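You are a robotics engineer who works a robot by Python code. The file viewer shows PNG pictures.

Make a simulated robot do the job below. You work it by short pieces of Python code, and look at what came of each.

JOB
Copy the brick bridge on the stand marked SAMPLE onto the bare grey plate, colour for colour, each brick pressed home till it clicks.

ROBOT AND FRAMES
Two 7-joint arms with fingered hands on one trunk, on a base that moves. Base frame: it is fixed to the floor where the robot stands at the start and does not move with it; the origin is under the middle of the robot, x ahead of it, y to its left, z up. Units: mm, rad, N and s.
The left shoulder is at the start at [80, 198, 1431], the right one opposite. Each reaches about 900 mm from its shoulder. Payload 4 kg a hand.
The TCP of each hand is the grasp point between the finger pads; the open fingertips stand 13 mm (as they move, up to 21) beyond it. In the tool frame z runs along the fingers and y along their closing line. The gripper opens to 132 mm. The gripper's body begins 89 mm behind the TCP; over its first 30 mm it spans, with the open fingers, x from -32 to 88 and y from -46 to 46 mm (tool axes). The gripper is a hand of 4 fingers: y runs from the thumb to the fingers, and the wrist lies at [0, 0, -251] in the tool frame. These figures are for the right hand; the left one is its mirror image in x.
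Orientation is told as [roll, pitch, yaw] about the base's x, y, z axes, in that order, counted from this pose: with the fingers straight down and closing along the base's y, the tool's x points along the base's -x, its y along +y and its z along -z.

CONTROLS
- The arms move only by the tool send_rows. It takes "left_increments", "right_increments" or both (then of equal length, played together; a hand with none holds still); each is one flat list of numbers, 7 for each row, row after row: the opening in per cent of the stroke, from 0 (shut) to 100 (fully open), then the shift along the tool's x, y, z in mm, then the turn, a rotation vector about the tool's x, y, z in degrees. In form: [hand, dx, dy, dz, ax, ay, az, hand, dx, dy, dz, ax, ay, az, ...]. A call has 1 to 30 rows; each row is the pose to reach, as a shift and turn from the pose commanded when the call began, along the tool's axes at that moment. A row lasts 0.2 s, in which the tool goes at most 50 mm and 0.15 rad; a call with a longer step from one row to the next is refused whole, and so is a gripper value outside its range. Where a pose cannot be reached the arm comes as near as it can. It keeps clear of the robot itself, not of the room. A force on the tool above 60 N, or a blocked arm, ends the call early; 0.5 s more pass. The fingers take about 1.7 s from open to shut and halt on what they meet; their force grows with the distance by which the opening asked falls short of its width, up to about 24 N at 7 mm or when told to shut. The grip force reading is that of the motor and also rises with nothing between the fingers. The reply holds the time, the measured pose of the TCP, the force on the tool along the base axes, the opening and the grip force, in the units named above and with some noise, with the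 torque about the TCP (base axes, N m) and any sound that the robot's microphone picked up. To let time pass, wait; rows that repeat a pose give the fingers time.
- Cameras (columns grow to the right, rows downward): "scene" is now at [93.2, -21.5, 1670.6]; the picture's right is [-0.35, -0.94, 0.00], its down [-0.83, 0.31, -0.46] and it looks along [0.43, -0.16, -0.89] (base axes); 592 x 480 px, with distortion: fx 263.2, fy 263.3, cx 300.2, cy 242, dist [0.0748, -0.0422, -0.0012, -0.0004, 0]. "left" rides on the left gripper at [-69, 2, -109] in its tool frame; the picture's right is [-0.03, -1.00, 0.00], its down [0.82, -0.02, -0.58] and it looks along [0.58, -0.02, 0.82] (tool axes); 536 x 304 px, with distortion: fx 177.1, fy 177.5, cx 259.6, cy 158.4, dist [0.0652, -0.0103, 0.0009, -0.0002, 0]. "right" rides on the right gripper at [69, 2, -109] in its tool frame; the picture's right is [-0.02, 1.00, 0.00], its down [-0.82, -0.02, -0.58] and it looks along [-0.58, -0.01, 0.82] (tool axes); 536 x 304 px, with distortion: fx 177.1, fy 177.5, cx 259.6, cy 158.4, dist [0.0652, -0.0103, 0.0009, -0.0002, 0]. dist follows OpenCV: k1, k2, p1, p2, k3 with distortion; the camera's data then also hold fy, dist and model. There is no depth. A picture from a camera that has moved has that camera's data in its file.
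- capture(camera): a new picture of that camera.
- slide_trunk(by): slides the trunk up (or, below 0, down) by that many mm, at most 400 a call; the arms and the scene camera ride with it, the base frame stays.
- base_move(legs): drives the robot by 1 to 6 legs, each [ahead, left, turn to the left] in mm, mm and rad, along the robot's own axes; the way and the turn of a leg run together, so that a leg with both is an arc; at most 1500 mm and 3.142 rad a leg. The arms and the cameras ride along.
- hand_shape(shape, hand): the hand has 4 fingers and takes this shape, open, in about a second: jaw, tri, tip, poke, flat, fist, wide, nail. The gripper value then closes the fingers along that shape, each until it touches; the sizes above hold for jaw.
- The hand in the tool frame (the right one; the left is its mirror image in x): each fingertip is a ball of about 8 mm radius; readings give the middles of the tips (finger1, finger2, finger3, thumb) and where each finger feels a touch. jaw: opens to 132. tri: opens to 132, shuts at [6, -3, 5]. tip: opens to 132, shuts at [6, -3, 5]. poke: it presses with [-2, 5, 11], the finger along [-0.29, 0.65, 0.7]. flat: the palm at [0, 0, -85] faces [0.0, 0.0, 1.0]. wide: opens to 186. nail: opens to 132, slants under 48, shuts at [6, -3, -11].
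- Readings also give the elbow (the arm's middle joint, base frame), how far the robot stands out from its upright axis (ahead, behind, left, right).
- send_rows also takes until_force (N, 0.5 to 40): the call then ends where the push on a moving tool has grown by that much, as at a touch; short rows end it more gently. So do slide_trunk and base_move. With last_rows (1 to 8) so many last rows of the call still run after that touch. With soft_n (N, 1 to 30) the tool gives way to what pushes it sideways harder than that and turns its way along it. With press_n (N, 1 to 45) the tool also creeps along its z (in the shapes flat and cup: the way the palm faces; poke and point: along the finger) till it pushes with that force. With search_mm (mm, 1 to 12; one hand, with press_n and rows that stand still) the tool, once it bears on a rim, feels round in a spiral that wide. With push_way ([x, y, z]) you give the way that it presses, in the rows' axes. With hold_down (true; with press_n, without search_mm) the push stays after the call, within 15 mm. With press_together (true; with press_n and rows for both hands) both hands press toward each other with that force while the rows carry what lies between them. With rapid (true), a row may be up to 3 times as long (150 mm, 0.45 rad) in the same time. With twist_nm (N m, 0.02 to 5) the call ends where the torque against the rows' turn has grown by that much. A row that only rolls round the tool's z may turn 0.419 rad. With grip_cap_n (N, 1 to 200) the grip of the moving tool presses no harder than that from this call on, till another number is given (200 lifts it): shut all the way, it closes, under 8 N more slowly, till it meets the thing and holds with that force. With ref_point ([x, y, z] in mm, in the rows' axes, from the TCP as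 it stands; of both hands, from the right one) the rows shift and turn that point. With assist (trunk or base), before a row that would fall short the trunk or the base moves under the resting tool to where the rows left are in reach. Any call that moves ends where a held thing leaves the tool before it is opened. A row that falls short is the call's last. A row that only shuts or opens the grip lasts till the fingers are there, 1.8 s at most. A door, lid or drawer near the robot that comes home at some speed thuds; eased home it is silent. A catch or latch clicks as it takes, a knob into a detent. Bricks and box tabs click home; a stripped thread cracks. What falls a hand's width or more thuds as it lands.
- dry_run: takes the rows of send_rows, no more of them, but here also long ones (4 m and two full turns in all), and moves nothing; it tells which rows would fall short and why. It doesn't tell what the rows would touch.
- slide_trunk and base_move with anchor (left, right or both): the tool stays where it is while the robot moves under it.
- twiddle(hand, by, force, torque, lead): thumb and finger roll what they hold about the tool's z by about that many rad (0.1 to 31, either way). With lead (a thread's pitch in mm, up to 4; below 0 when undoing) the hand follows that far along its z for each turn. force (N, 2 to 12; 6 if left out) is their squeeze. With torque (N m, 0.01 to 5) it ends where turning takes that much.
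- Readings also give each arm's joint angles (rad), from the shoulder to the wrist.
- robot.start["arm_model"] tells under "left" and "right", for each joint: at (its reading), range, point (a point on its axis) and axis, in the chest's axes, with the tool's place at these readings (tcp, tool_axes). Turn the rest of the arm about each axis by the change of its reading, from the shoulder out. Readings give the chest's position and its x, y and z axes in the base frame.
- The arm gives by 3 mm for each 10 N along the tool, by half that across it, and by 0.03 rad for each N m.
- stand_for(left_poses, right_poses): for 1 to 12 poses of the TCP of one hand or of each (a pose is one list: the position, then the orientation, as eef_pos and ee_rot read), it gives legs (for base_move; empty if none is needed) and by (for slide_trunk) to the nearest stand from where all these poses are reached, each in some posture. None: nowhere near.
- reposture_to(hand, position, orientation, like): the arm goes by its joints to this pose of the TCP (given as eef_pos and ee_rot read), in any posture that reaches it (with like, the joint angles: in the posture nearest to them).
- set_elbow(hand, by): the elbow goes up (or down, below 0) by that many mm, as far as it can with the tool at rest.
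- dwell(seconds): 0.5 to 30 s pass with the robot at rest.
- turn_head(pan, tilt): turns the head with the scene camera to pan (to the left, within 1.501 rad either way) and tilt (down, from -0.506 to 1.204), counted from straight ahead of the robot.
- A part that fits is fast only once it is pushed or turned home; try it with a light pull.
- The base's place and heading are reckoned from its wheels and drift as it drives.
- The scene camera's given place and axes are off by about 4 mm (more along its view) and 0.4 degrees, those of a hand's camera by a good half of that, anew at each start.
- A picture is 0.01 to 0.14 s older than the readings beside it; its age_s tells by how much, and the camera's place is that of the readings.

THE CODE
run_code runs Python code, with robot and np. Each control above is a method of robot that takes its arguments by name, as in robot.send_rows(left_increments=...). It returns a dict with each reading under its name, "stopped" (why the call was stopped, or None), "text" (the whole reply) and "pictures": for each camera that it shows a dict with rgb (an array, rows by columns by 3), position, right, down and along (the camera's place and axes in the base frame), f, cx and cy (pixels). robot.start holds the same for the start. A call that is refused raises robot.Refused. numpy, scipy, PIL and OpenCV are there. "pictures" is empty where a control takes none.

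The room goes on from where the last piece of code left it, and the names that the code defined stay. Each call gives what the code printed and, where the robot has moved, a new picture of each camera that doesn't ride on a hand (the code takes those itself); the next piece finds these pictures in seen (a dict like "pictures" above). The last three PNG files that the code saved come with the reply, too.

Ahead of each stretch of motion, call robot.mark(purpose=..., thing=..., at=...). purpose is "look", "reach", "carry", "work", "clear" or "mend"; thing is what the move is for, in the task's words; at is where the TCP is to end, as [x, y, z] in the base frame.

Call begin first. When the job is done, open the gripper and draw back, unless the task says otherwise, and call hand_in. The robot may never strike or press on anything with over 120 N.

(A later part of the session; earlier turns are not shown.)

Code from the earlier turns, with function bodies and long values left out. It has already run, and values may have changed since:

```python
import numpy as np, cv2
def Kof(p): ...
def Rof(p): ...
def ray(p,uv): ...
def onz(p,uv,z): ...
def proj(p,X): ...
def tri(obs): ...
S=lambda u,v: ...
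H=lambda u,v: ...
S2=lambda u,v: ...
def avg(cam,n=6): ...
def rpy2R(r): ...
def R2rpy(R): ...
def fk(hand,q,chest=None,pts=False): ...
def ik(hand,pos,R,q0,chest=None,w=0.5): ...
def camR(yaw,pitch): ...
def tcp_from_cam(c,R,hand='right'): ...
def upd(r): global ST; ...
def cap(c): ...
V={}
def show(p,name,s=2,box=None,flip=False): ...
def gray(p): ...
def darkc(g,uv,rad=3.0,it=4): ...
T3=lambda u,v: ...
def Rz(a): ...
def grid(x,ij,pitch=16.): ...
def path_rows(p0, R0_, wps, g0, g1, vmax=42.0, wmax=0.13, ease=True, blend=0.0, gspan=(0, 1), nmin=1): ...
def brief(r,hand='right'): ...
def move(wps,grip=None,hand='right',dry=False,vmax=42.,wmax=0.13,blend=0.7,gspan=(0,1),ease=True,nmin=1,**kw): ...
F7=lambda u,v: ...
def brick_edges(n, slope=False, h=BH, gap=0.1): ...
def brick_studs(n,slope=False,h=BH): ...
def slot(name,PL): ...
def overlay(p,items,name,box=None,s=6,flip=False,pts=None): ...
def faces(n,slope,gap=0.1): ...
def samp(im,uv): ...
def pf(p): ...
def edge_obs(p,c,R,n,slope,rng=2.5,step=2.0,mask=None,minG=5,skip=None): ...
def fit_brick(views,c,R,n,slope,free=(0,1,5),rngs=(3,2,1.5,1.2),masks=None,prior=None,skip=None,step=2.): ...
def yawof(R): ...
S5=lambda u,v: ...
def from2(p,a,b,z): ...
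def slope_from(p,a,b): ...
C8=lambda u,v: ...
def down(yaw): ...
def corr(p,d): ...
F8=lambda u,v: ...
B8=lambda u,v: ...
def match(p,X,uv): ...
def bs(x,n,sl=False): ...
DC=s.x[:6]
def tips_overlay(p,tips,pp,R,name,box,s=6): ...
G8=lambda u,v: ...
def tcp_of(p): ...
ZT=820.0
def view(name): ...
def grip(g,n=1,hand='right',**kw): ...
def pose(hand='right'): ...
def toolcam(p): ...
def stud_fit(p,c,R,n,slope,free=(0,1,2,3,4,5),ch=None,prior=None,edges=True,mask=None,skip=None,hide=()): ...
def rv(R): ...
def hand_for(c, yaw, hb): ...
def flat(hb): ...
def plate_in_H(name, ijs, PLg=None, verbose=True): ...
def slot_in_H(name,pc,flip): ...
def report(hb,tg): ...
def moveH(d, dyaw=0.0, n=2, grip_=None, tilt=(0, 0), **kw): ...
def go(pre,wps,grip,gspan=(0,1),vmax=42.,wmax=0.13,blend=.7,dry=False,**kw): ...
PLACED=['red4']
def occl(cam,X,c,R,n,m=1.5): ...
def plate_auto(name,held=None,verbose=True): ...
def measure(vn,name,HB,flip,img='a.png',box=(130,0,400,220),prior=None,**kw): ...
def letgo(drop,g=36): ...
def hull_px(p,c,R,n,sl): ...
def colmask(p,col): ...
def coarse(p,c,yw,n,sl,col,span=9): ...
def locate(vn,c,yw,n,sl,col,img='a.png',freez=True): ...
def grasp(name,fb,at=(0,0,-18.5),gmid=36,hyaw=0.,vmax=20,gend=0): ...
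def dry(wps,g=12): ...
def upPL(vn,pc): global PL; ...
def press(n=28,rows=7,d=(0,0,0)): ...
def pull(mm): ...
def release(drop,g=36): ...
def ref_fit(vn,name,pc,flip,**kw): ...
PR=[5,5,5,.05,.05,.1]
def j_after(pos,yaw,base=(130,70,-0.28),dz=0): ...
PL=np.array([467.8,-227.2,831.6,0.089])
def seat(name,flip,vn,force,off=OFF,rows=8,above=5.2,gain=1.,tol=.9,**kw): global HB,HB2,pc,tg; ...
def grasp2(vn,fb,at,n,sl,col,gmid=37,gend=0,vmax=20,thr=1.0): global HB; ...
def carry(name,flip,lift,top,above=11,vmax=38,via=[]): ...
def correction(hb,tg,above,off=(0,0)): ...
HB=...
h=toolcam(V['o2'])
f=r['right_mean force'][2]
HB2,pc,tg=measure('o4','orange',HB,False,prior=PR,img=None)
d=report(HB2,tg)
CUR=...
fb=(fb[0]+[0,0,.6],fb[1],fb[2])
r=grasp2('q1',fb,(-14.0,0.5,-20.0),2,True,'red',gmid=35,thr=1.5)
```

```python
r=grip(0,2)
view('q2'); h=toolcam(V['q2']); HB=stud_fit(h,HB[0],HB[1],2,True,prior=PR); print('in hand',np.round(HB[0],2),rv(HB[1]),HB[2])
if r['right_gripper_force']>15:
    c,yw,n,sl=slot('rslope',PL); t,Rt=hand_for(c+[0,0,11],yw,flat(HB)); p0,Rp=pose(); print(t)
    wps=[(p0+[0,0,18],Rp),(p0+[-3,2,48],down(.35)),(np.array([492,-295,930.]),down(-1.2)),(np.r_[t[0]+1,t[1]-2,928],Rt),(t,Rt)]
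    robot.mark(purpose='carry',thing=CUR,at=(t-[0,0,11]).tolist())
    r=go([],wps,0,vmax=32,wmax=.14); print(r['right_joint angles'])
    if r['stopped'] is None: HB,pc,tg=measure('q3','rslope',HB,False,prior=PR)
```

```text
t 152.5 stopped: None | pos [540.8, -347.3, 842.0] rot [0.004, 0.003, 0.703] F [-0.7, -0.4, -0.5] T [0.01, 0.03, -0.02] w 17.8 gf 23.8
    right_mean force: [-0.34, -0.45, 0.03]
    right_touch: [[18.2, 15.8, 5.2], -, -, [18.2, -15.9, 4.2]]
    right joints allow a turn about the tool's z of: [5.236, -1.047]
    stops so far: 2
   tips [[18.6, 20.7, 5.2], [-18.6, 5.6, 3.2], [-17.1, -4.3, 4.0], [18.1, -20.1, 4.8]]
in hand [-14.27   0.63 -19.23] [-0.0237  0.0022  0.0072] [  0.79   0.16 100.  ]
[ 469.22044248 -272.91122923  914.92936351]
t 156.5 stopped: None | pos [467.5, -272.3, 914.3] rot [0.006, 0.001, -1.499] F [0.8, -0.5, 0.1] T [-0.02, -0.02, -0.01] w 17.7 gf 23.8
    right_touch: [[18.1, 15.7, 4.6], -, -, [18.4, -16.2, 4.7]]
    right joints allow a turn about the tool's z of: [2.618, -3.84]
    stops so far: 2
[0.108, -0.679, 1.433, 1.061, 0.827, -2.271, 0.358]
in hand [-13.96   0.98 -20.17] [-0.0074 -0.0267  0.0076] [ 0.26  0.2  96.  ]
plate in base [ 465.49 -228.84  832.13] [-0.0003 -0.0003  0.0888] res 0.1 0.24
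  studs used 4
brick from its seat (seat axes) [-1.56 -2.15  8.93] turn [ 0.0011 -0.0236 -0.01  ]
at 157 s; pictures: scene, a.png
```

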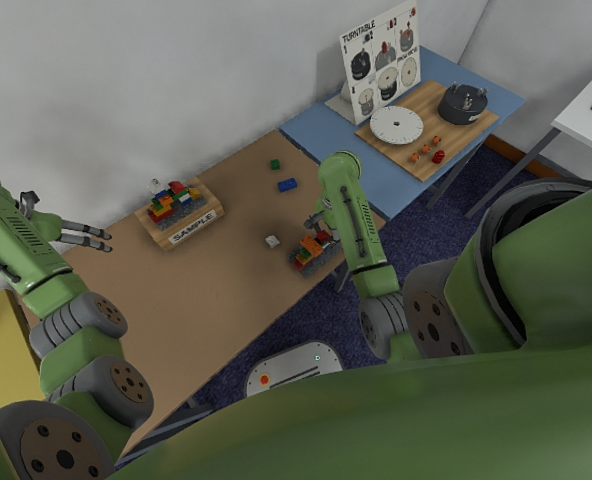

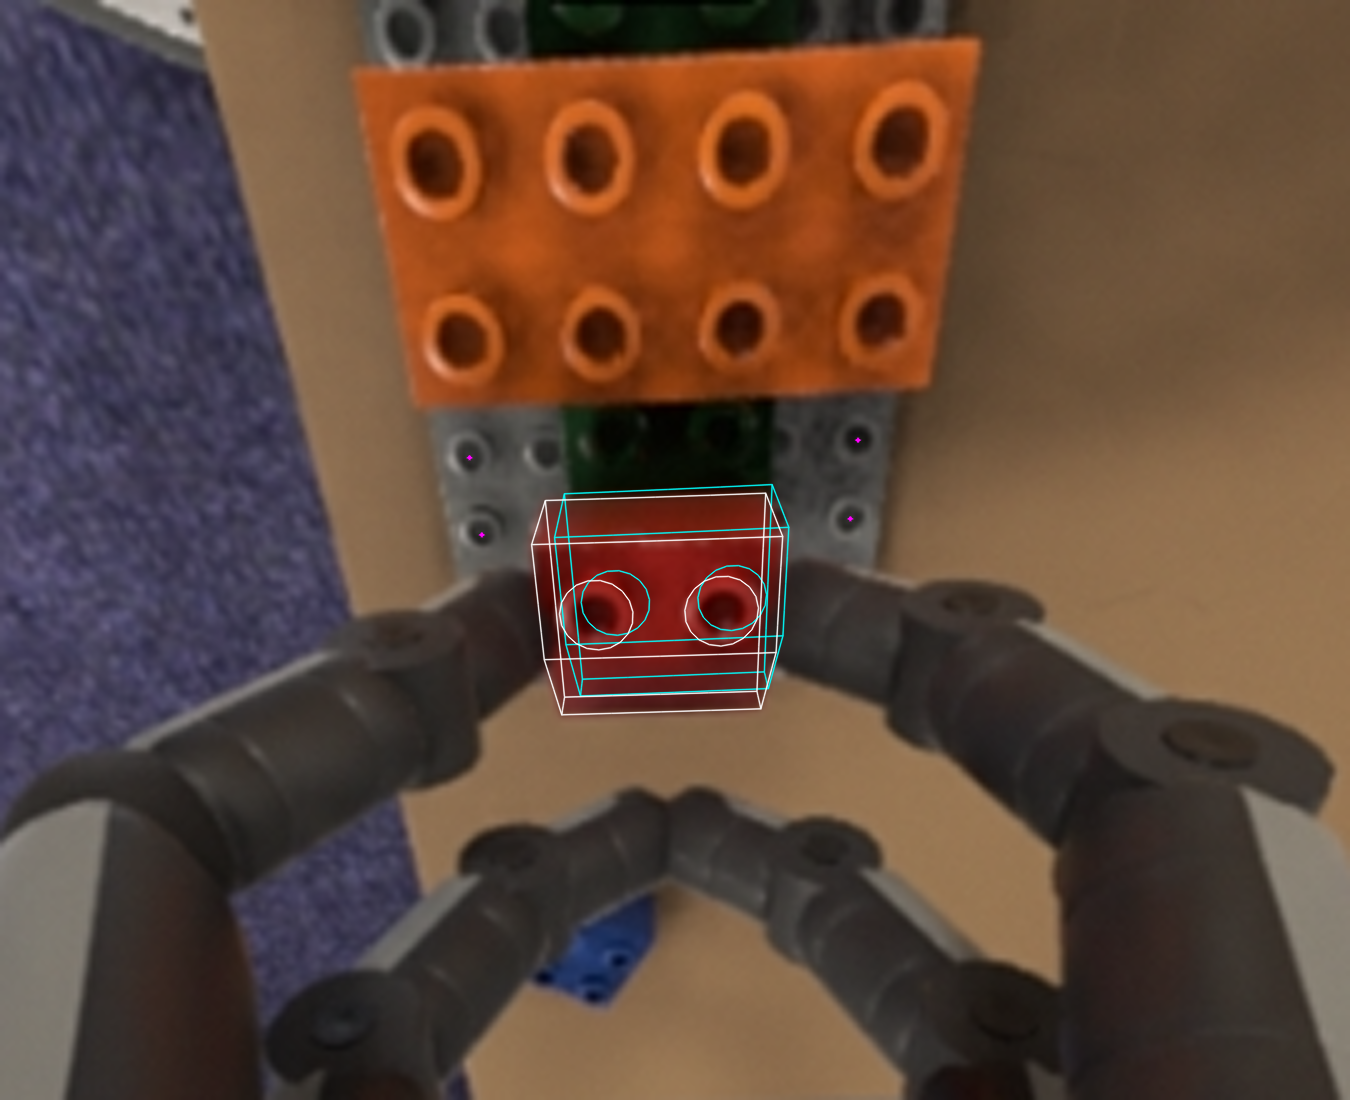

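```python
measure0=measure
def measure(vn,name,HB,flip,img='a.png',box=(130,0,400,220),prior=None,ref=None,refkw={},new=True,**kw):
    if ref is None: return measure0(vn,name,HB,flip,img,box,prior,**kw)
    if new: view(vn)
    h=toolcam(V[vn]); n,sl=slot(name,PL)[2:]
    hb=stud_fit(h,HB[0],HB[1],n,sl,prior=prior,**kw); print('in hand',np.round(hb[0],2),rv(hb[1]),hb[2])
    pc=plate_auto(vn,(hb[0],hb[1],n)); print(' by plate: ',end=''); report(hb,slot_in_H(name,pc,flip))
    s_=slot_in_H(ref,pc,False); b=ref_fit(vn,ref,pc,False,**refkw)
    Rd=b[1]@s_[1].T; pc=(b[0]+Rd@(pc[0]-s_[0]),Rd@pc[1],pc[2])
    tg=slot_in_H(name,pc,flip); print(' by',ref,end=': '); report(hb,tg)
    if img: overlay(h,[(tg[0],tg[1],n,sl),(hb[0],hb[1],n,sl,(255,255,255)),(b[0],b[1],*slot(ref,PL)[2:])],img,box,5)
    return hb,pc,tg
RK=dict(skip=lambda X:X[:,2]<18)
HB,pc,tg=measure('q3','rslope',HB,False,prior=PR,ref='orange',refkw=RK,new=False,img='b.png')
if np.linalg.norm(correction(HB,tg,9)[0])<4.5:
    r=seat('rslope',False,'q4',24,(0.2,0.0),rows=10,above=5.0,gain=.85,prior=PR,ref='orange',refkw=RK)
```

```text
in hand [-13.96   0.98 -20.18] [-0.0071 -0.0269  0.0075] [ 0.26  0.2  96.  ]
plate in base [ 465.49 -228.84  832.13] [-0.0003 -0.0003  0.0888] res 0.1 0.24
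  studs used 4
 by plate: brick from its seat (seat axes) [-1.56 -2.15  8.92] turn [ 0.0014 -0.0238 -0.0101]
orange seen from its seat (hand axes) [-0.18  0.36 -0.3 ] -0.0045 [  0.4    0.11 103.  ]
 by orange: brick from its seat (seat axes) [-1.37 -2.31  9.22] turn [ 0.0015 -0.0238 -0.0056]
step [ 1.71  2.04 -4.23] 0.0053
t 157.2 stopped: None | pos [470.8, -272.6, 910.4] rot [0.008, -0.001, -1.489] F [1.2, -0.7, -0.1] T [0.01, 0.01, -0.02] w 17.7 gf 24.3
    right_touch: [[18.6, 16.3, 5.0], -, -, [18.7, -15.9, 4.8]]
    right joints allow a turn about the tool's z of: [2.618, -3.84]
    stops so far: 2
in hand [-14.23   0.95 -19.57] [ 0.002  -0.0281  0.0101] [ 0.12  0.18 88.  ]
plate in base [ 465.99 -228.3   831.3 ] [-0.0008 -0.0001  0.0826] res 0.07 0.14
  studs used 4
 by plate: brick from its seat (seat axes) [-0.12  0.7   6.05] turn [ 0.0087 -0.0248  0.008 ]
orange seen from its seat (hand axes) [-0.34  0.36  0.14] 0.0011 [  0.46   0.11 104.  ]
 by orange: brick from its seat (seat axes) [0.22 0.29 5.9 ] turn [ 0.0087 -0.0248  0.0069]
left [ 0.45 -0.23 -0.9 ] -0.0072
t 159.4 stopped: None | pos [471.8, -275.2, 901.5] rot [0.013, 0.008, -1.488] F [-4.6, -0.9, 24.1] T [0.4, 0.17, 0.08] w 19.2 gf 24.3
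    right_mean force: [-3.17, -0.4, 18.87]
    right_touch: [[18.0, 15.2, 4.3], -, -, [18.7, -16.4, 4.4]]
    right joints allow a turn about the tool's z of: [2.793, -3.665]
    heard: click
    stops so far: 2
[[18.0, 19.7, 4.5], [-18.6, 5.6, 3.2], [-17.1, -4.3, 4.0], [19.4, -21.5, 3.7]]
in hand [-14.19   0.11 -17.09] [-0.0015 -0.0285  0.0103] [  0.19   0.17 100.  ]
plate in base [ 467.99 -227.18  831.82] [0.0001 0.0005 0.0907] res 0.06 0.11
  studs used 4
 by plate: brick from its seat (seat axes) [ 0.46  0.32 -0.69] turn [ 0.0131 -0.0219  0.0045]
orange seen from its seat (hand axes) [-0.18  0.33 -0.29] -0.0031 [ 0.56  0.1  87.  ]
 by orange: brick from its seat (seat axes) [ 0.64  0.13 -0.41] turn [ 0.0132 -0.0219  0.0076]
at 159 s; pictures: scene, b.png, a.png
```

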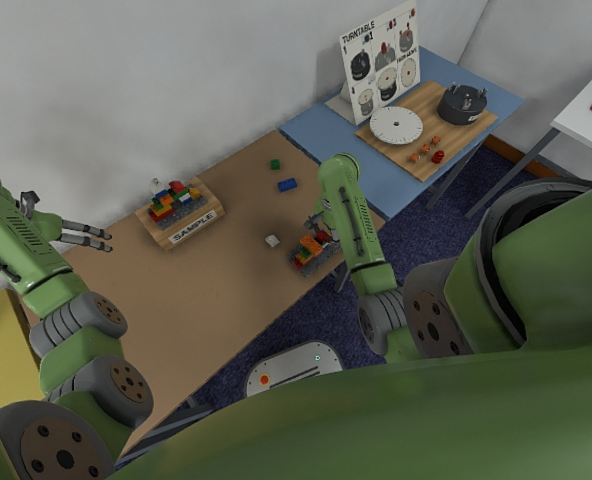

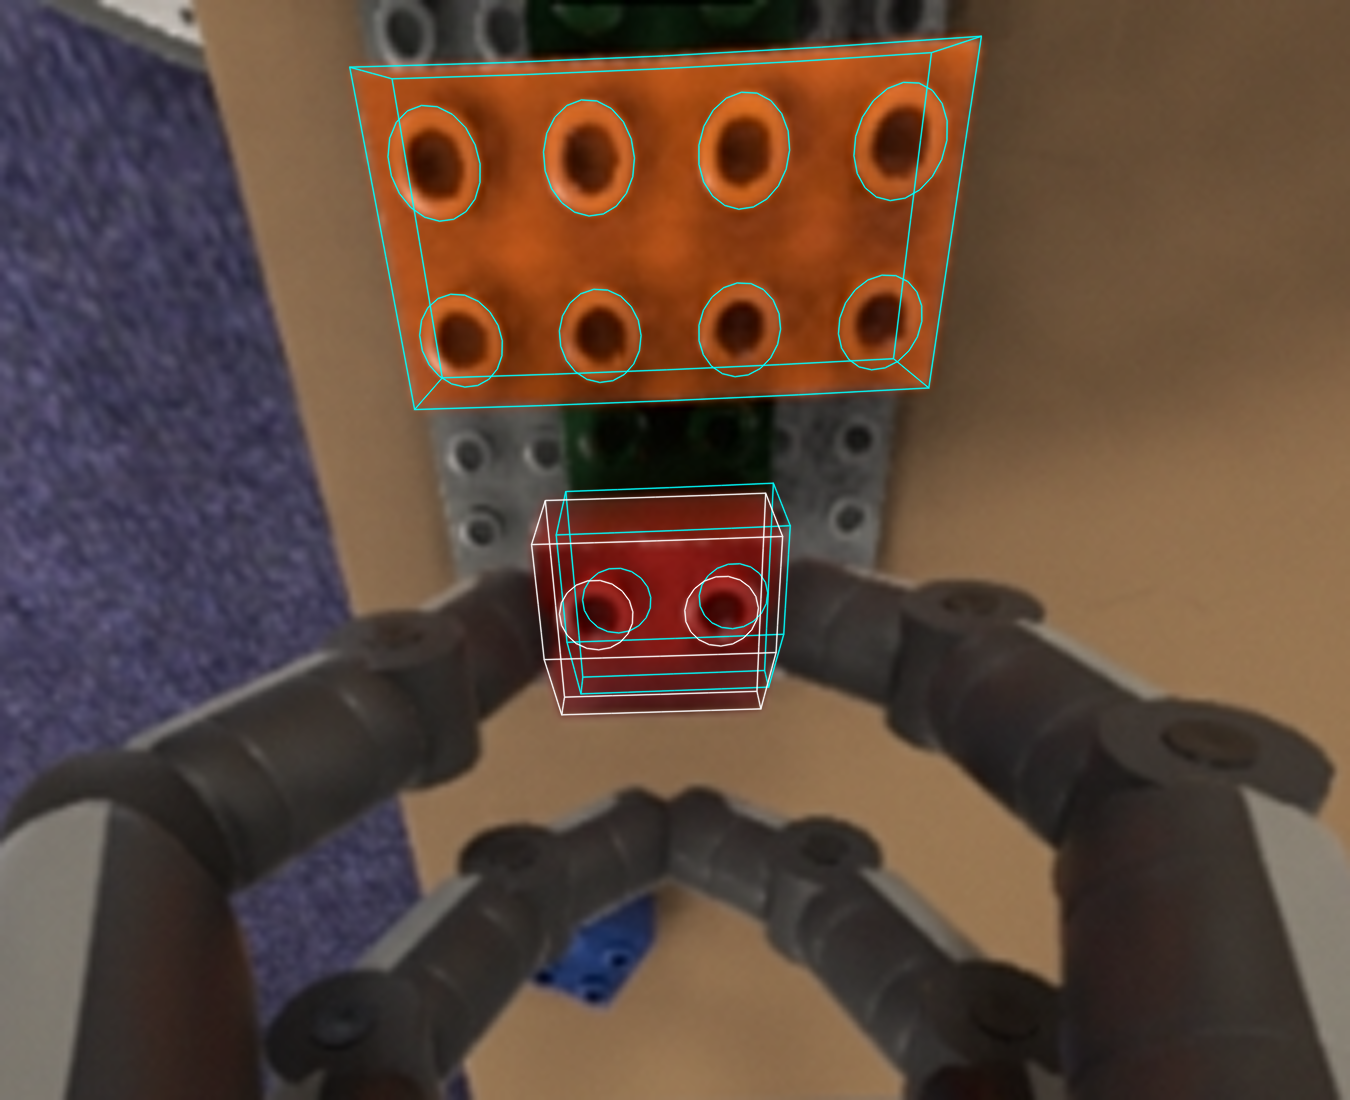

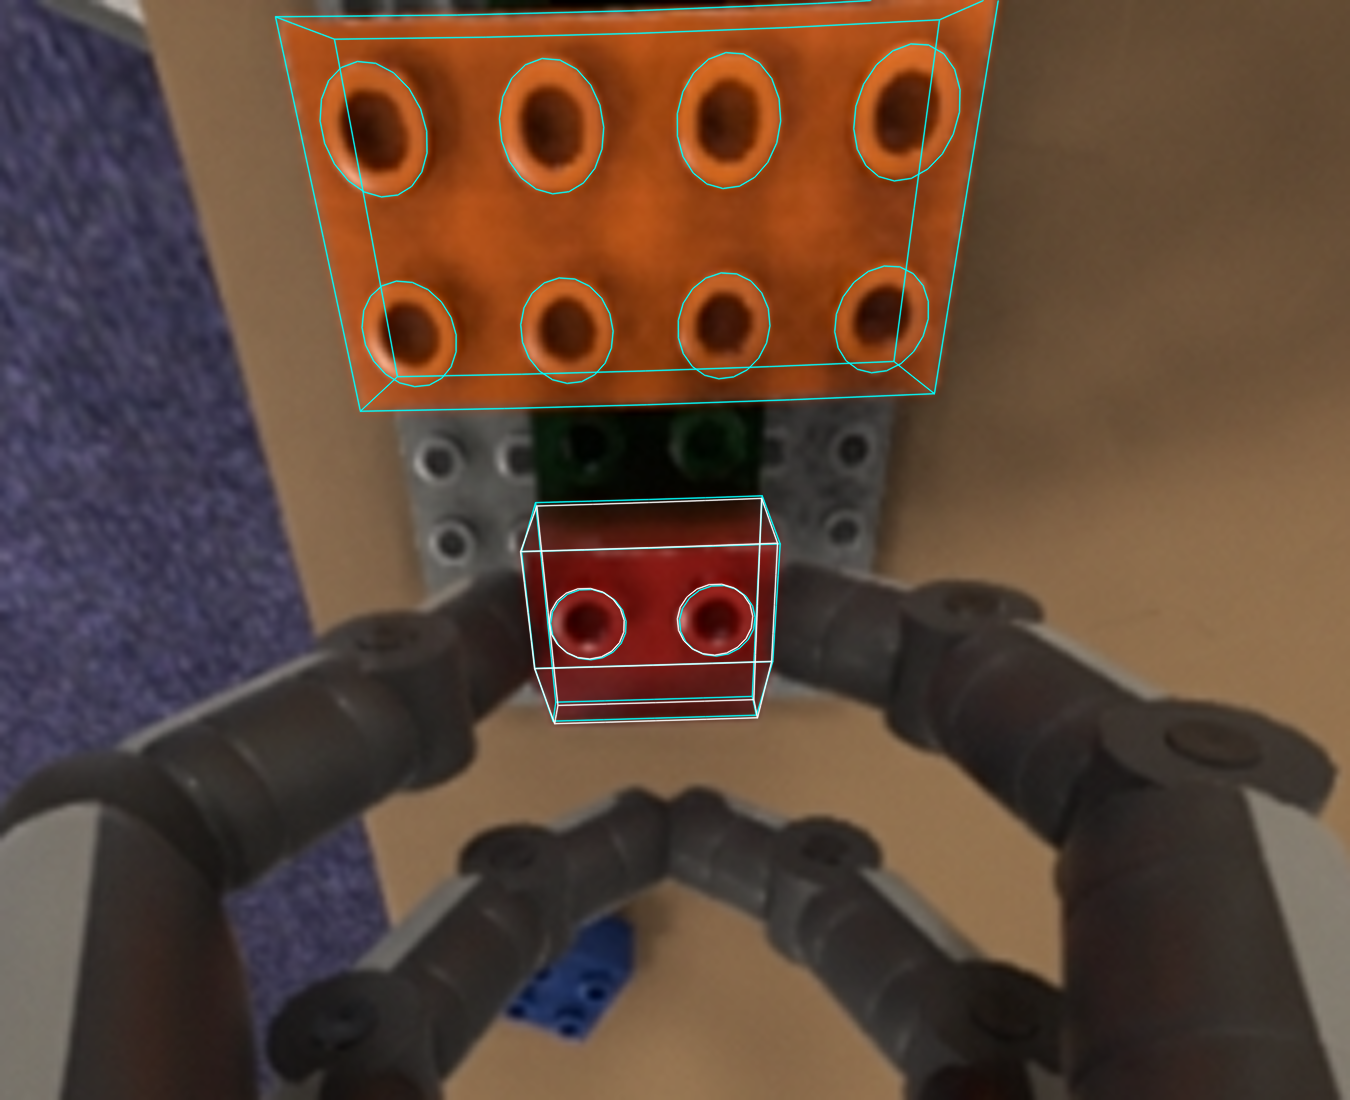

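```python
r=pull(15.0); f=r['right_mean force'][2]
HB2,pc,tg=measure('q5','rslope',HB,False,prior=PR,img=None,ref='orange',refkw=RK); d=report(HB2,tg)
def next_blue():
    global CUR,fb,r
    c=np.array([453.0,-393,ZT]); yw=1.124-np.pi/2; p0,Rp=pose()
    CUR='second blue 2x2 brick'; t=c-Rz(yw)@np.array([-18,0,-58.]); robot.mark(purpose='reach',thing=CUR,at=(t-[0,0,38]).tolist())
    r=go([],[(p0+[4,-6,32],Rp),(np.r_[t[0]+6,t[1]+25,915],down(yw-.15)),(t,down(yw))],40,vmax=30); print(r['right_joint angles'])
    if r['stopped'] is None:
        view('c1'); fb=locate('c1',c,yw,2,False,'blue',img='b.png'); print(tcp_of(V['c1'])[0])
if f<-0.2 and d[2]<0.2:
    letgo(1.2 if f<-.9 else .6,37); PLACED.append('rslope'); next_blue()
```

```text
t 160.4 stopped: None | pos [468.8, -274.4, 904.9] rot [0.009, 0.0, -1.491] F [0.5, 0.1, -1.3] T [-0.03, 0.02, 0.0] w 19.1 gf 23.7
    right_mean force: [0.09, 0.39, -0.84]
    right_touch: [[18.0, 15.2, 3.6], -, -, [19.1, -15.9, 4.9]]
    right joints allow a turn about the tool's z of: [2.793, -3.84]
    stops so far: 2
in hand [-14.     0.24 -18.69] [ 0.002  -0.0428  0.0135] [ 0.12  0.13 98.  ]
plate in base [ 465.4  -228.15  832.39] [-0.0004  0.0006  0.0861] res 0.06 0.13
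  studs used 4
 by plate: brick from its seat (seat axes) [-0.3   0.18 -0.76] turn [ 0.0119 -0.0396  0.0079]
orange seen from its seat (hand axes) [-1.23  0.14 -0.97] 0.0001 [ 0.53  0.16 90.  ]
 by orange: brick from its seat (seat axes) [0.94 0.01 0.2 ] turn [ 0.0119 -0.0396  0.0078]
brick from its seat (seat axes) [0.94 0.01 0.2 ] turn [ 0.0119 -0.0396  0.0078]
at 160 s; pictures: scene
```

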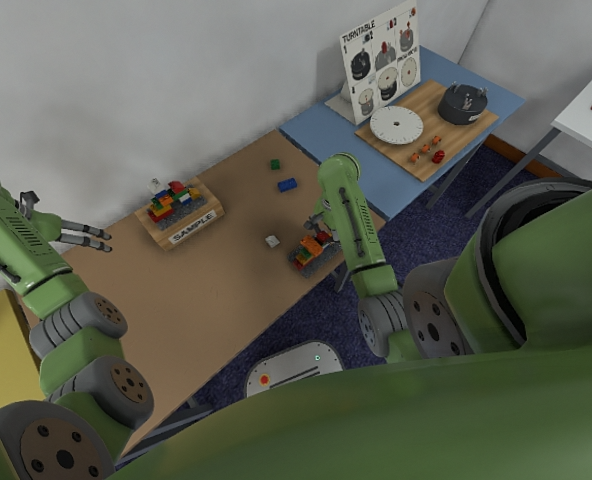

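```python
letgo(1.6,37); PLACED.append('rslope'); next_blue()
```

```text
t 162.0 stopped: None | pos [470.3, -274.1, 903.8] rot [0.008, -0.002, -1.488] F [-0.4, -0.8, -0.3] T [0.01, 0.04, -0.02] w 49.1 gf 0.0
    right joints allow a turn about the tool's z of: [2.793, -3.84]
    stops so far: 2
t 164.6 stopped: None | pos [468.6, -399.4, 875.4] rot [0.001, 0.006, -0.45] F [-0.2, 0.3, 0.5] T [-0.01, -0.01, 0.0] w 51.7 gf 0.1
    right joints allow a turn about the tool's z of: [4.189, -2.094]
    stops so far: 2
[0.396, -0.234, 1.014, 1.005, 0.803, -2.241, -1.002]
z fixed [ 452.92 -392.25  820.  ] -0.441 [ 0.35  0.2  89.  ]
z free  [ 453.24 -392.46  818.73] -0.439 [ 0.27  0.18 89.  ]
[ 467.13346536 -401.51972249  875.78044542]
at 165 s; pictures: scene, b.png
```

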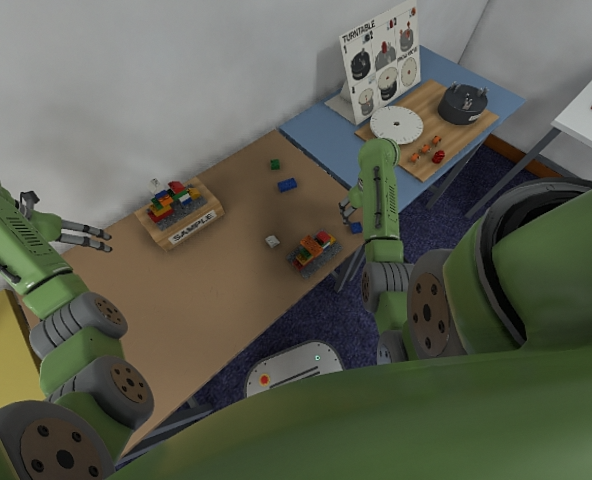

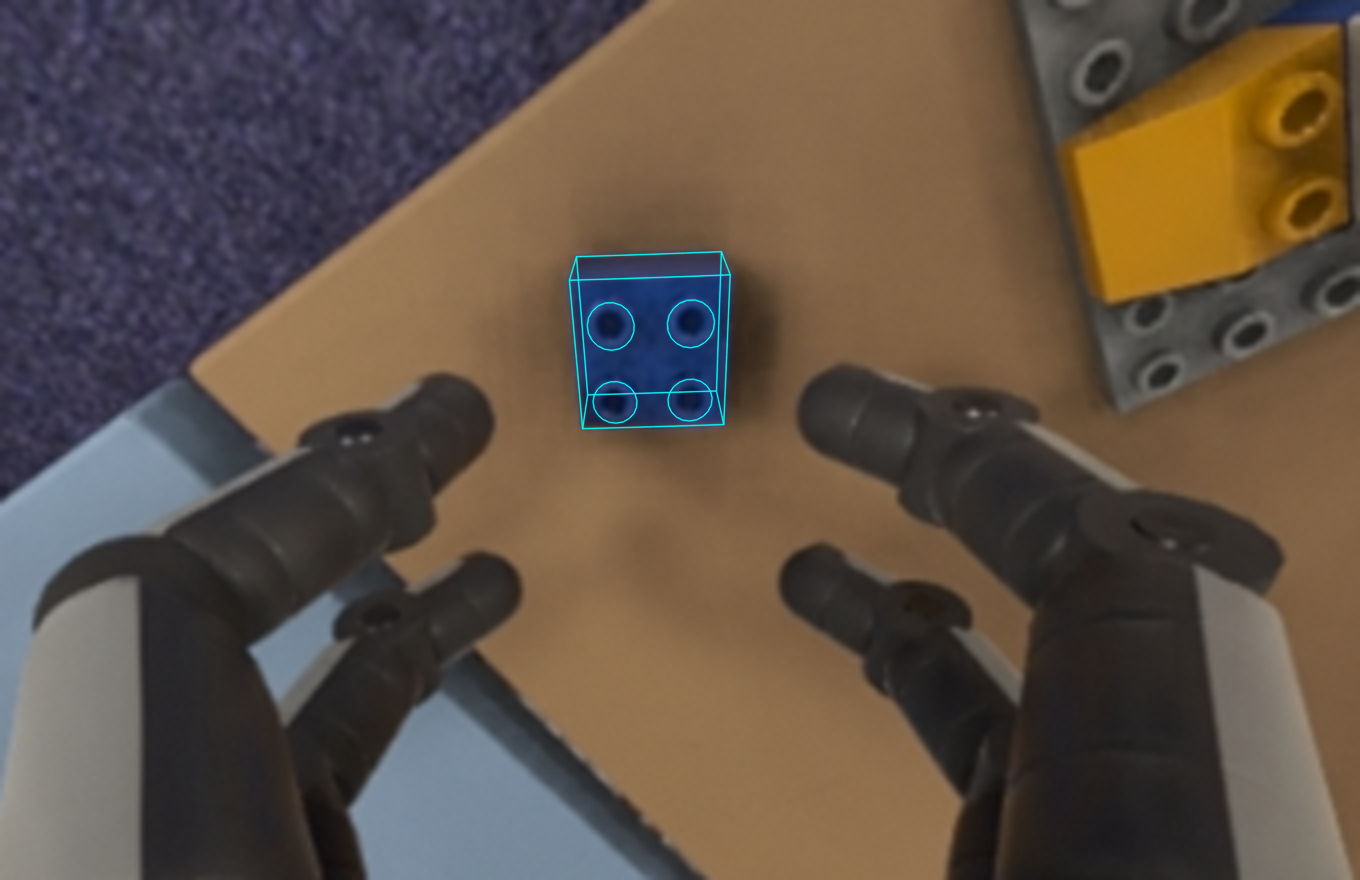

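```python
fb=(fb[0]+[0,0,1.0],fb[1],fb[2])
r=grasp2('c1',fb,(-17.6,0.5,-19.8),2,False,'blue',gmid=36,gend=12,thr=1.5)
if r['right_gripper_force']>15:
    c,yw,n,sl=slot('blueB',PL); yw=PL[3]; t,Rt=hand_for(c+[0,0,11],yw,flat(HB)); p0,Rp=pose(); print(t)
    wps=[(p0+[3,2,50],Rp),(np.array([486,-335,944.]),down(-.15)),(np.r_[t[0],t[1]-8,948],Rt),(t,Rt)]
    robot.mark(purpose='carry',thing=CUR,at=(t-[0,0,11]).tolist())
    r=go([],wps,0,gspan=(0,.1),vmax=34); print(r['right_joint angles'])
    if r['stopped'] is None:
        view('c2'); overlay(corr(V['c2'],DC),[slot(b,PL) for b in ['orange','rslope']],'b.png',(110,0,420,230),5)
```

```text
t 165.8 stopped: None | pos [470.4, -399.5, 840.8] rot [-0.005, 0.0, -0.441] F [-0.2, -0.3, 0.0] T [0.02, 0.0, 0.01] w 46.9 gf 0.0
    right joints allow a turn about the tool's z of: [4.189, -1.92]
    stops so far: 2
before shutting [-19.05   0.59 -21.62] [0.     0.     0.0003] [ 0.32  0.2  88.  ]
t 167.3 stopped: None | pos [470.1, -401.0, 838.6] rot [-0.005, -0.002, -0.441] F [0.6, -0.6, 0.3] T [0.01, -0.01, 0.01] w 23.2 gf 24.1
    right_mean force: [-0.11, 0.08, 0.6]
    right_touch: [[17.5, 16.2, 3.9], -, -, [17.7, -15.1, 4.3]]
    right joints allow a turn about the tool's z of: [4.189, -1.92]
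    stops so far: 2
   tips [[18.2, 21.0, 4.2], [-17.5, 4.8, 0.2], [-18.3, -5.3, 0.7], [18.0, -20.4, 4.2]]
in hand [-17.78   1.74 -18.16] [ 0.0029  0.0082 -0.0006] [ 0.35  0.1  90.  ]
[ 482.73592461 -211.0698447   933.06115609]
t 169.8 stopped: None | pos [483.0, -209.7, 932.5] rot [-0.002, -0.003, 0.078] F [-0.8, 0.5, -0.3] T [0.01, 0.0, -0.01] w 23.2 gf 23.8
    right_touch: [[17.4, 16.2, 4.7], -, -, [17.4, -14.9, 4.1]]
    right joints allow a turn about the tool's z of: [4.014, -2.443]
    stops so far: 2
[-0.084, -0.613, 1.314, 1.223, 0.969, -2.478, -0.881]
at 170 s; pictures: scene, a.png, b.png
```

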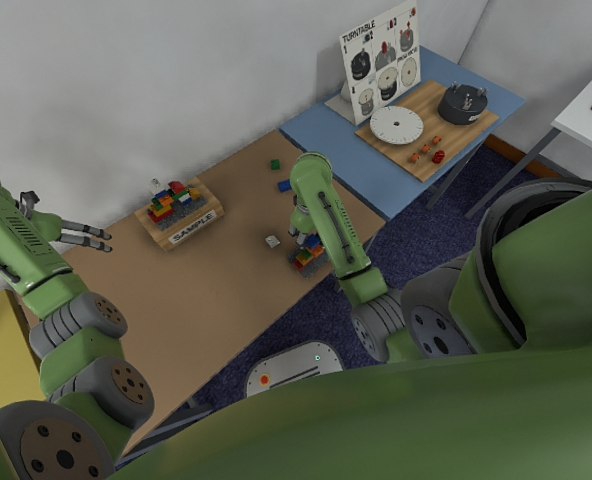

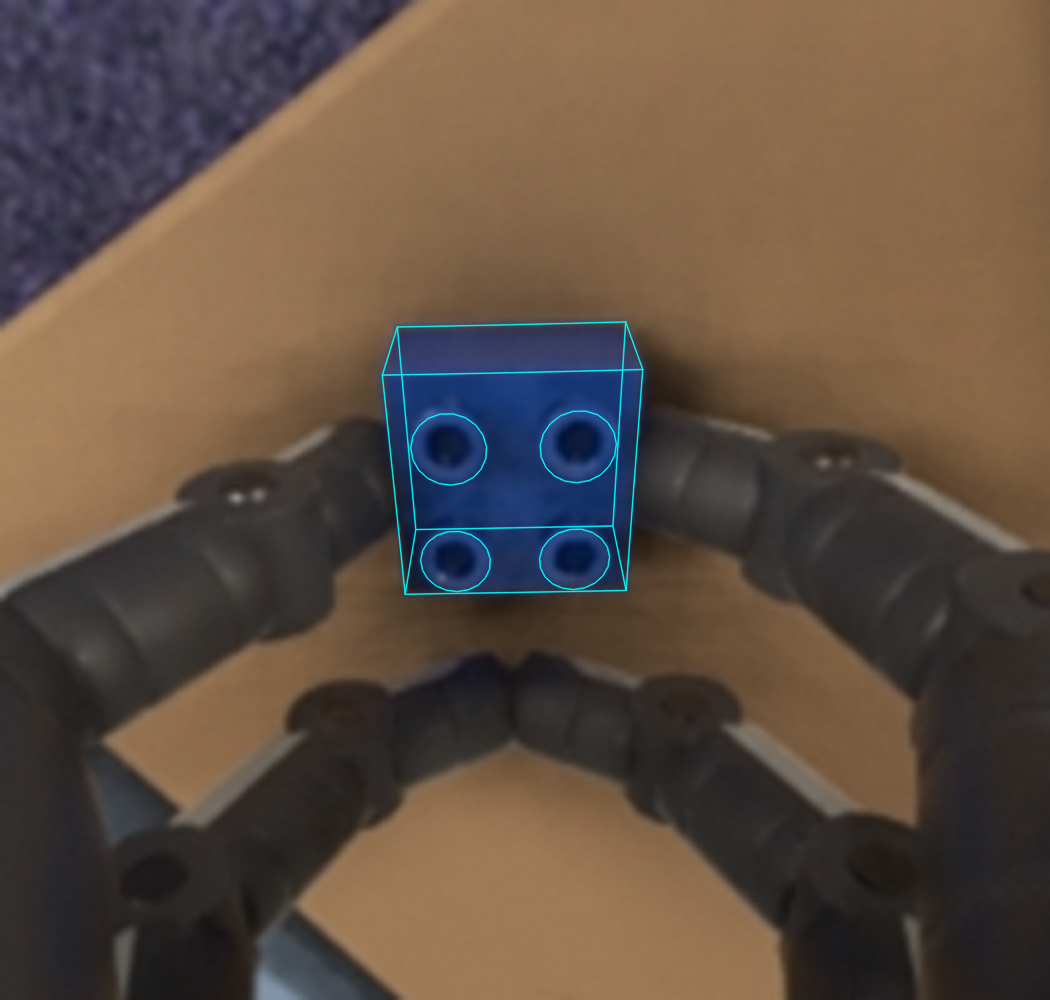

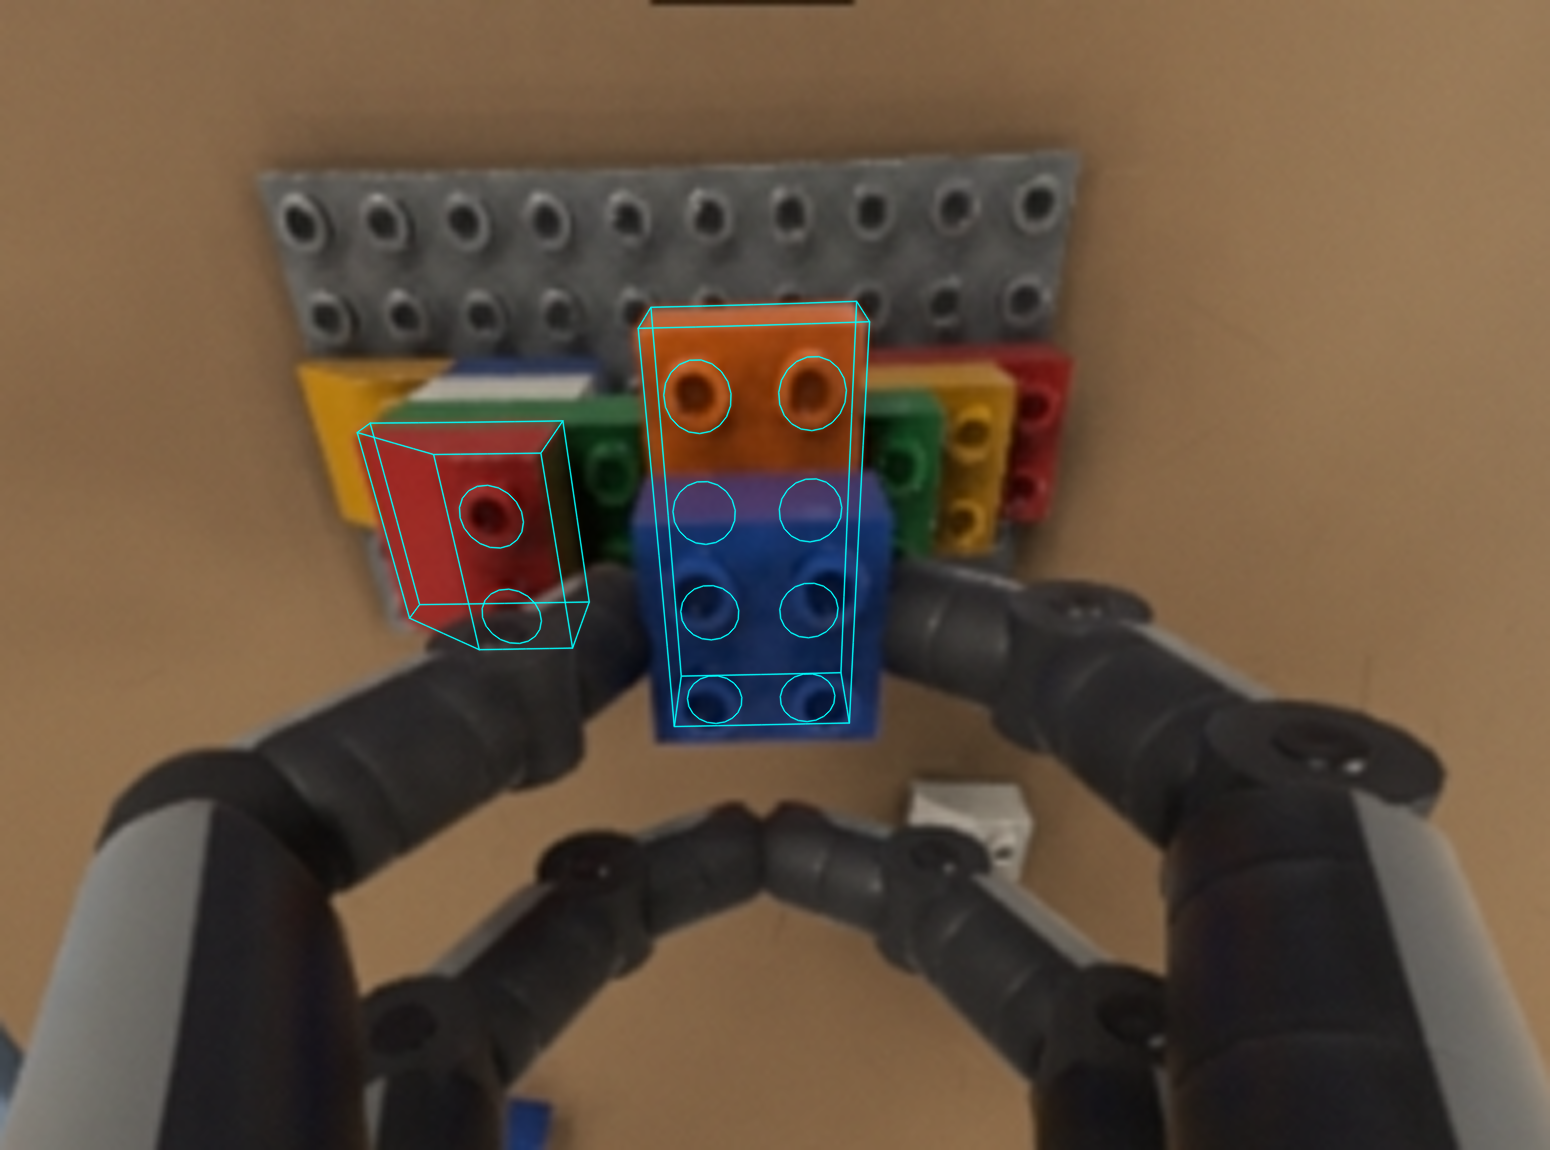

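```python
slot0=slot
def slot(name,PL):
    c,yw,n,sl=slot0(name,PL)
    return (c,PL[3],n,sl) if name=='blueB' else (c,yw,n,sl)
def ref_fit(vn,name,pc,flip,free=(0,1,2,5),**kw):
    h=toolcam(V[vn]); s_=slot_in_H(name,pc,flip); n,sl=slot(name,PL)[2:]
    b=stud_fit(h,s_[0],s_[1],n,sl,free=free,**kw); top=np.array([0,0,19.])
    print(name,'seen from its seat (hand axes)',np.round(b[0]+b[1]@top-s_[0]-s_[1]@top,2),round(yawof(b[1]@s_[1].T),4),b[2]); return b
RK2=dict(free=(0,1),hide=(2,3,4,5,6,7),skip=lambda X:X[:,0]>-18)
BX=(110,0,420,230)
HB,pc,tg=measure('c2','blueB',HB,False,prior=PR,ref='orange',refkw=RK2,new=False,img=None)
if np.linalg.norm(correction(HB,tg,10)[0])<4.5:
    r=seat('blueB',False,'c3',24,(0.25,0.0),rows=10,above=5.0,gain=.8,prior=PR,ref='orange',refkw=RK2,box=BX)
```

```text
in hand [-18.06   1.61 -18.31] [-0.0034  0.018   0.0027] [ 0.28  0.11 90.  ]
plate in base [ 466.27 -227.22  831.72] [-0.0008 -0.001   0.0839] res 0.11 0.26
  studs used 16
 by plate: brick from its seat (seat axes) [ 0.34  0.91 10.79] turn [-0.0044  0.0169 -0.0018]
orange seen from its seat (hand axes) [0.2  0.05 0.  ] -0.0 [ 0.61  0.1  46.  ]
 by orange: brick from its seat (seat axes) [ 0.13  0.87 10.79] turn [-0.0044  0.0169 -0.0018]
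step [-0.16 -0.73 -5.79] 0.0018
t 170.6 stopped: None | pos [482.3, -210.8, 927.2] rot [0.0, -0.003, 0.078] F [-0.4, 0.0, -0.1] T [0.0, -0.03, -0.01] w 23.2 gf 23.7
    right_touch: [[18.6, 17.2, 5.0], -, -, [18.3, -14.9, 3.1]]
    right joints allow a turn about the tool's z of: [4.014, -2.443]
    stops so far: 2
in hand [-18.15   1.67 -17.77] [-0.      0.0148  0.0028] [ 0.31  0.11 89.  ]
plate in base [ 465.9  -227.72  831.76] [-0.001  -0.0011  0.082 ] res 0.09 0.23
  studs used 16
 by plate: brick from its seat (seat axes) [-0.16  0.15  5.39] turn [ 0.0017  0.0118 -0.0013]
orange seen from its seat (hand axes) [ 0.18 -0.07  0.  ] -0.0 [ 0.71  0.1  60.  ]
 by orange: brick from its seat (seat axes) [-0.34  0.22  5.39] turn [ 0.0017  0.0118 -0.0013]
left [ 0.37 -0.16 -0.39] 0.0014
t 172.7 stopped: None | pos [483.4, -210.8, 918.4] rot [-0.007, -0.001, 0.081] F [-4.0, 0.0, 24.9] T [-0.05, 0.44, 0.06] w 23.7 gf 23.9
    right_mean force: [-2.96, -0.3, 19.25]
    right_touch: [[17.7, 17.1, 3.2], -, -, [19.0, -14.7, 3.8]]
    right joints allow a turn about the tool's z of: [4.014, -2.443]
    heard: click
    stops so far: 2
[[18.5, 21.1, 3.7], [-17.5, 4.8, 0.2], [-18.3, -5.3, 0.7], [19.0, -19.0, 4.2]]
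in hand [-18.45   1.93 -15.36] [0.0103 0.0132 0.0058] [ 0.44  0.1  91.  ]
plate in base [ 463.53 -228.06  832.38] [-0.0029 -0.0011  0.0818] res 0.1 0.33
  studs used 16
 by plate: brick from its seat (seat axes) [ 0.39  0.19 -0.71] turn [0.006  0.0148 0.0049]
orange seen from its seat (hand axes) [ 0.39 -0.01  0.  ] 0.0 [ 0.89  0.15 60.  ]
 by orange: brick from its seat (seat axes) [ 0.01  0.2  -0.71] turn [0.006  0.0148 0.0049]
at 173 s; pictures: scene, a.png
```

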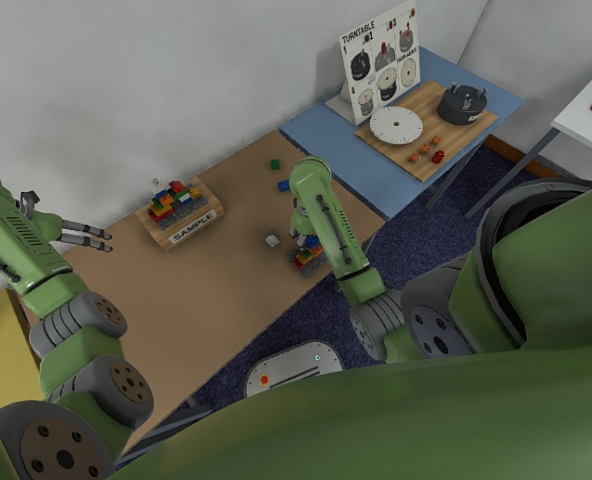

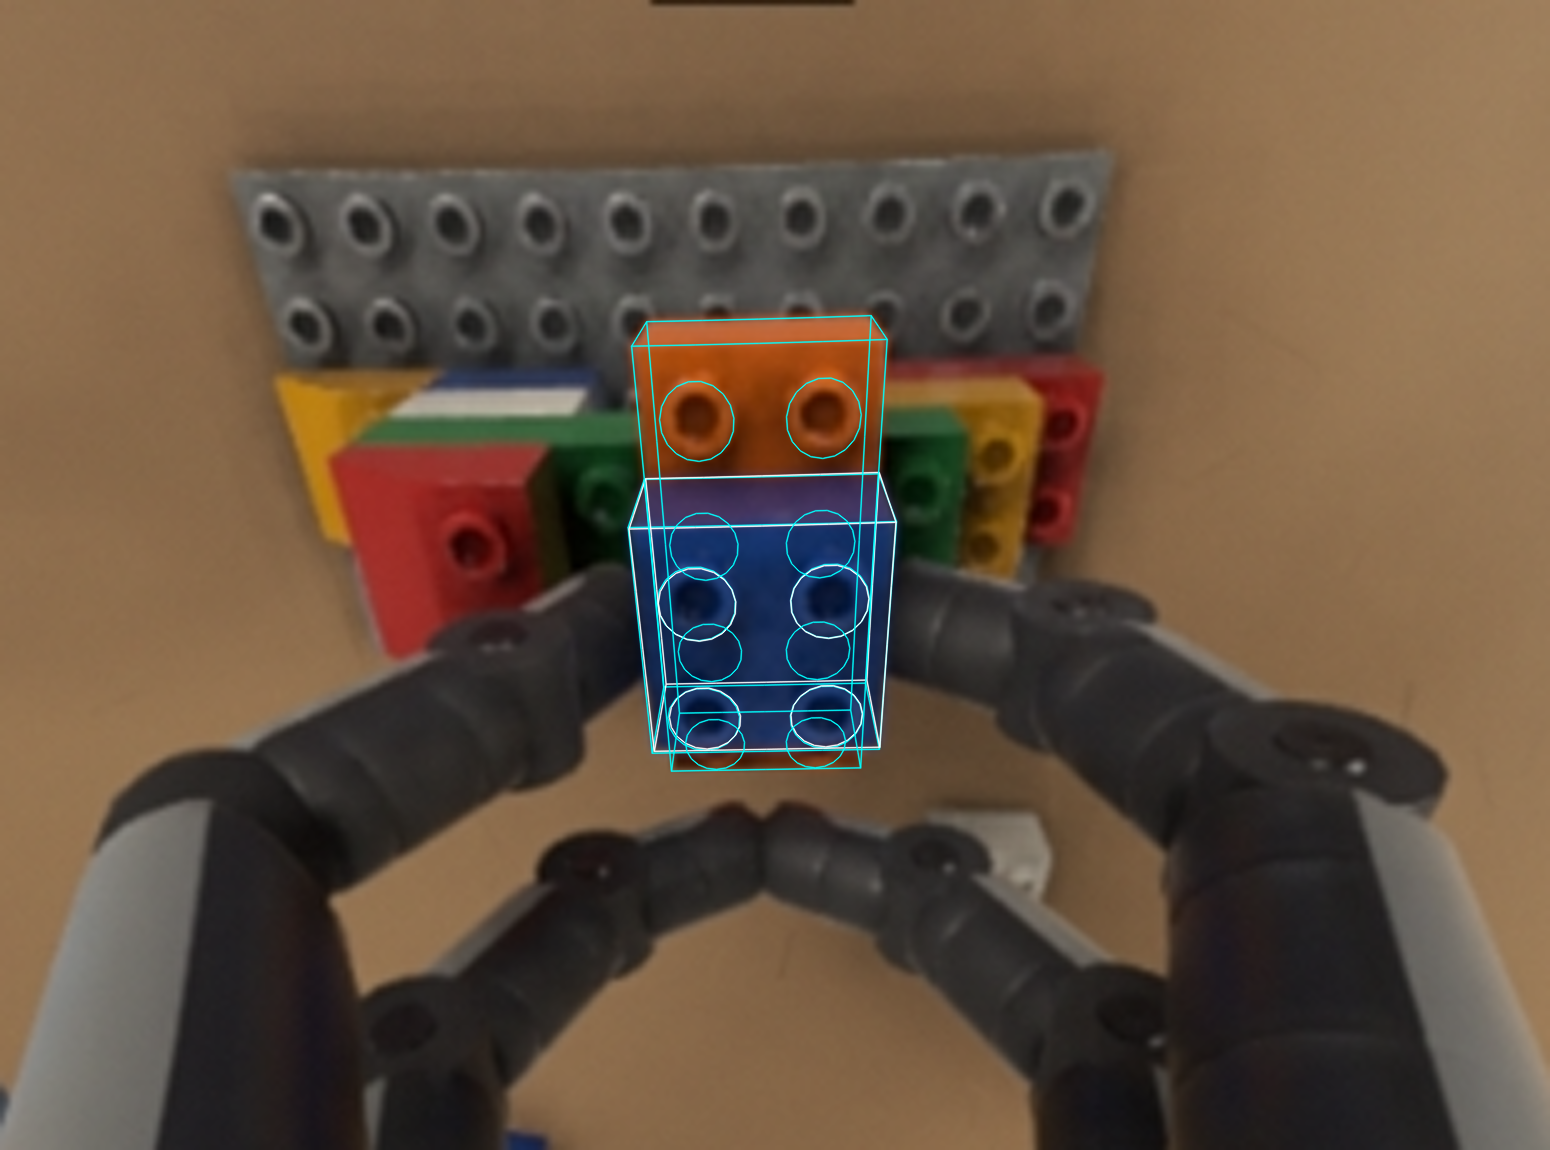

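```python
r=pull(15.4); f=r['right_mean force'][2]
HB2,pc,tg=measure('c4','blueB',HB,False,prior=PR,img=None); d=report(HB2,tg)
def next_ws():
    global CUR,fb,r
    c=np.array([579.5,-141.5,ZT]); yw=-1.6; p0,Rp=pose()
    CUR='white slope brick'; t=c-Rz(yw)@np.array([-14,0,-58.]); robot.mark(purpose='reach',thing=CUR,at=(t-[0,0,38]).tolist())
    r=go([],[(p0+[6,0,32],Rp),(np.r_[t[0],t[1]-4,940],down(-.85)),(t,down(yw))],40,vmax=32,wmax=.14); print(r['right_joint angles'])
    if r['stopped'] is None:
        view('v1'); fb=locate('v1',c,yw,2,True,'white',img='b.png'); print(tcp_of(V['v1'])[0])
if f<-0.2 and d[2]<0.2:
    upPL('c4',pc); letgo(1.5 if f<-.9 else .7,34); PLACED.append('blueB'); next_ws()
```

```text
t 173.9 stopped: None | pos [482.5, -211.2, 923.8] rot [-0.002, -0.005, 0.079] F [0.4, 0.6, -1.3] T [0.03, -0.06, 0.04] w 23.3 gf 24.3
    right_mean force: [-0.33, 0.1, -1.42]
    right_touch: [[18.3, 15.9, 4.4], -, -, [18.5, -15.4, 4.4]]
    right joints allow a turn about the tool's z of: [4.014, -2.443]
    stops so far: 2
in hand [-18.1    1.78 -17.25] [0.0074 0.0067 0.0006] [ 0.45  0.16 89.  ]
plate in base [ 464.29 -227.57  834.37] [-0.0002 -0.0019  0.0795] res 0.11 0.36
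  studs used 16
brick from its seat (seat axes) [ 0.47  0.11 -0.67] turn [0.0067 0.0058 0.0008]
brick from its seat (seat axes) [ 0.47  0.11 -0.67] turn [0.0067 0.0058 0.0008]
PL [ 4.64894e+02 -2.27310e+02  8.31600e+02  7.90000e-02] z seen 834.6
t 175.5 stopped: None | pos [482.0, -210.8, 922.5] rot [-0.002, -0.005, 0.079] F [0.2, 0.5, 0.0] T [-0.02, 0.02, -0.02] w 44.7 gf 0.1
    right joints allow a turn about the tool's z of: [4.014, -2.443]
    stops so far: 2
t 179.0 stopped: None | pos [578.1, -153.3, 877.4] rot [-0.006, 0.004, -1.596] F [0.4, -0.6, 0.6] T [0.03, 0.0, 0.01] w 51.7 gf 0.0
    right joints allow a turn about the tool's z of: [2.443, -3.84]
    stops so far: 2
[-0.255, -0.248, 1.304, 0.593, 0.682, -2.03, 0.675]
z fixed [ 578.97 -149.22  820.  ] -1.545 [ 3.51  0.29 73.  ]
z free  [ 579.05 -149.78  818.18] -1.543 [ 3.49  0.29 72.  ]
[ 578.13501526 -154.68660393  876.9848009 ]
at 179 s; pictures: scene, b.png
```

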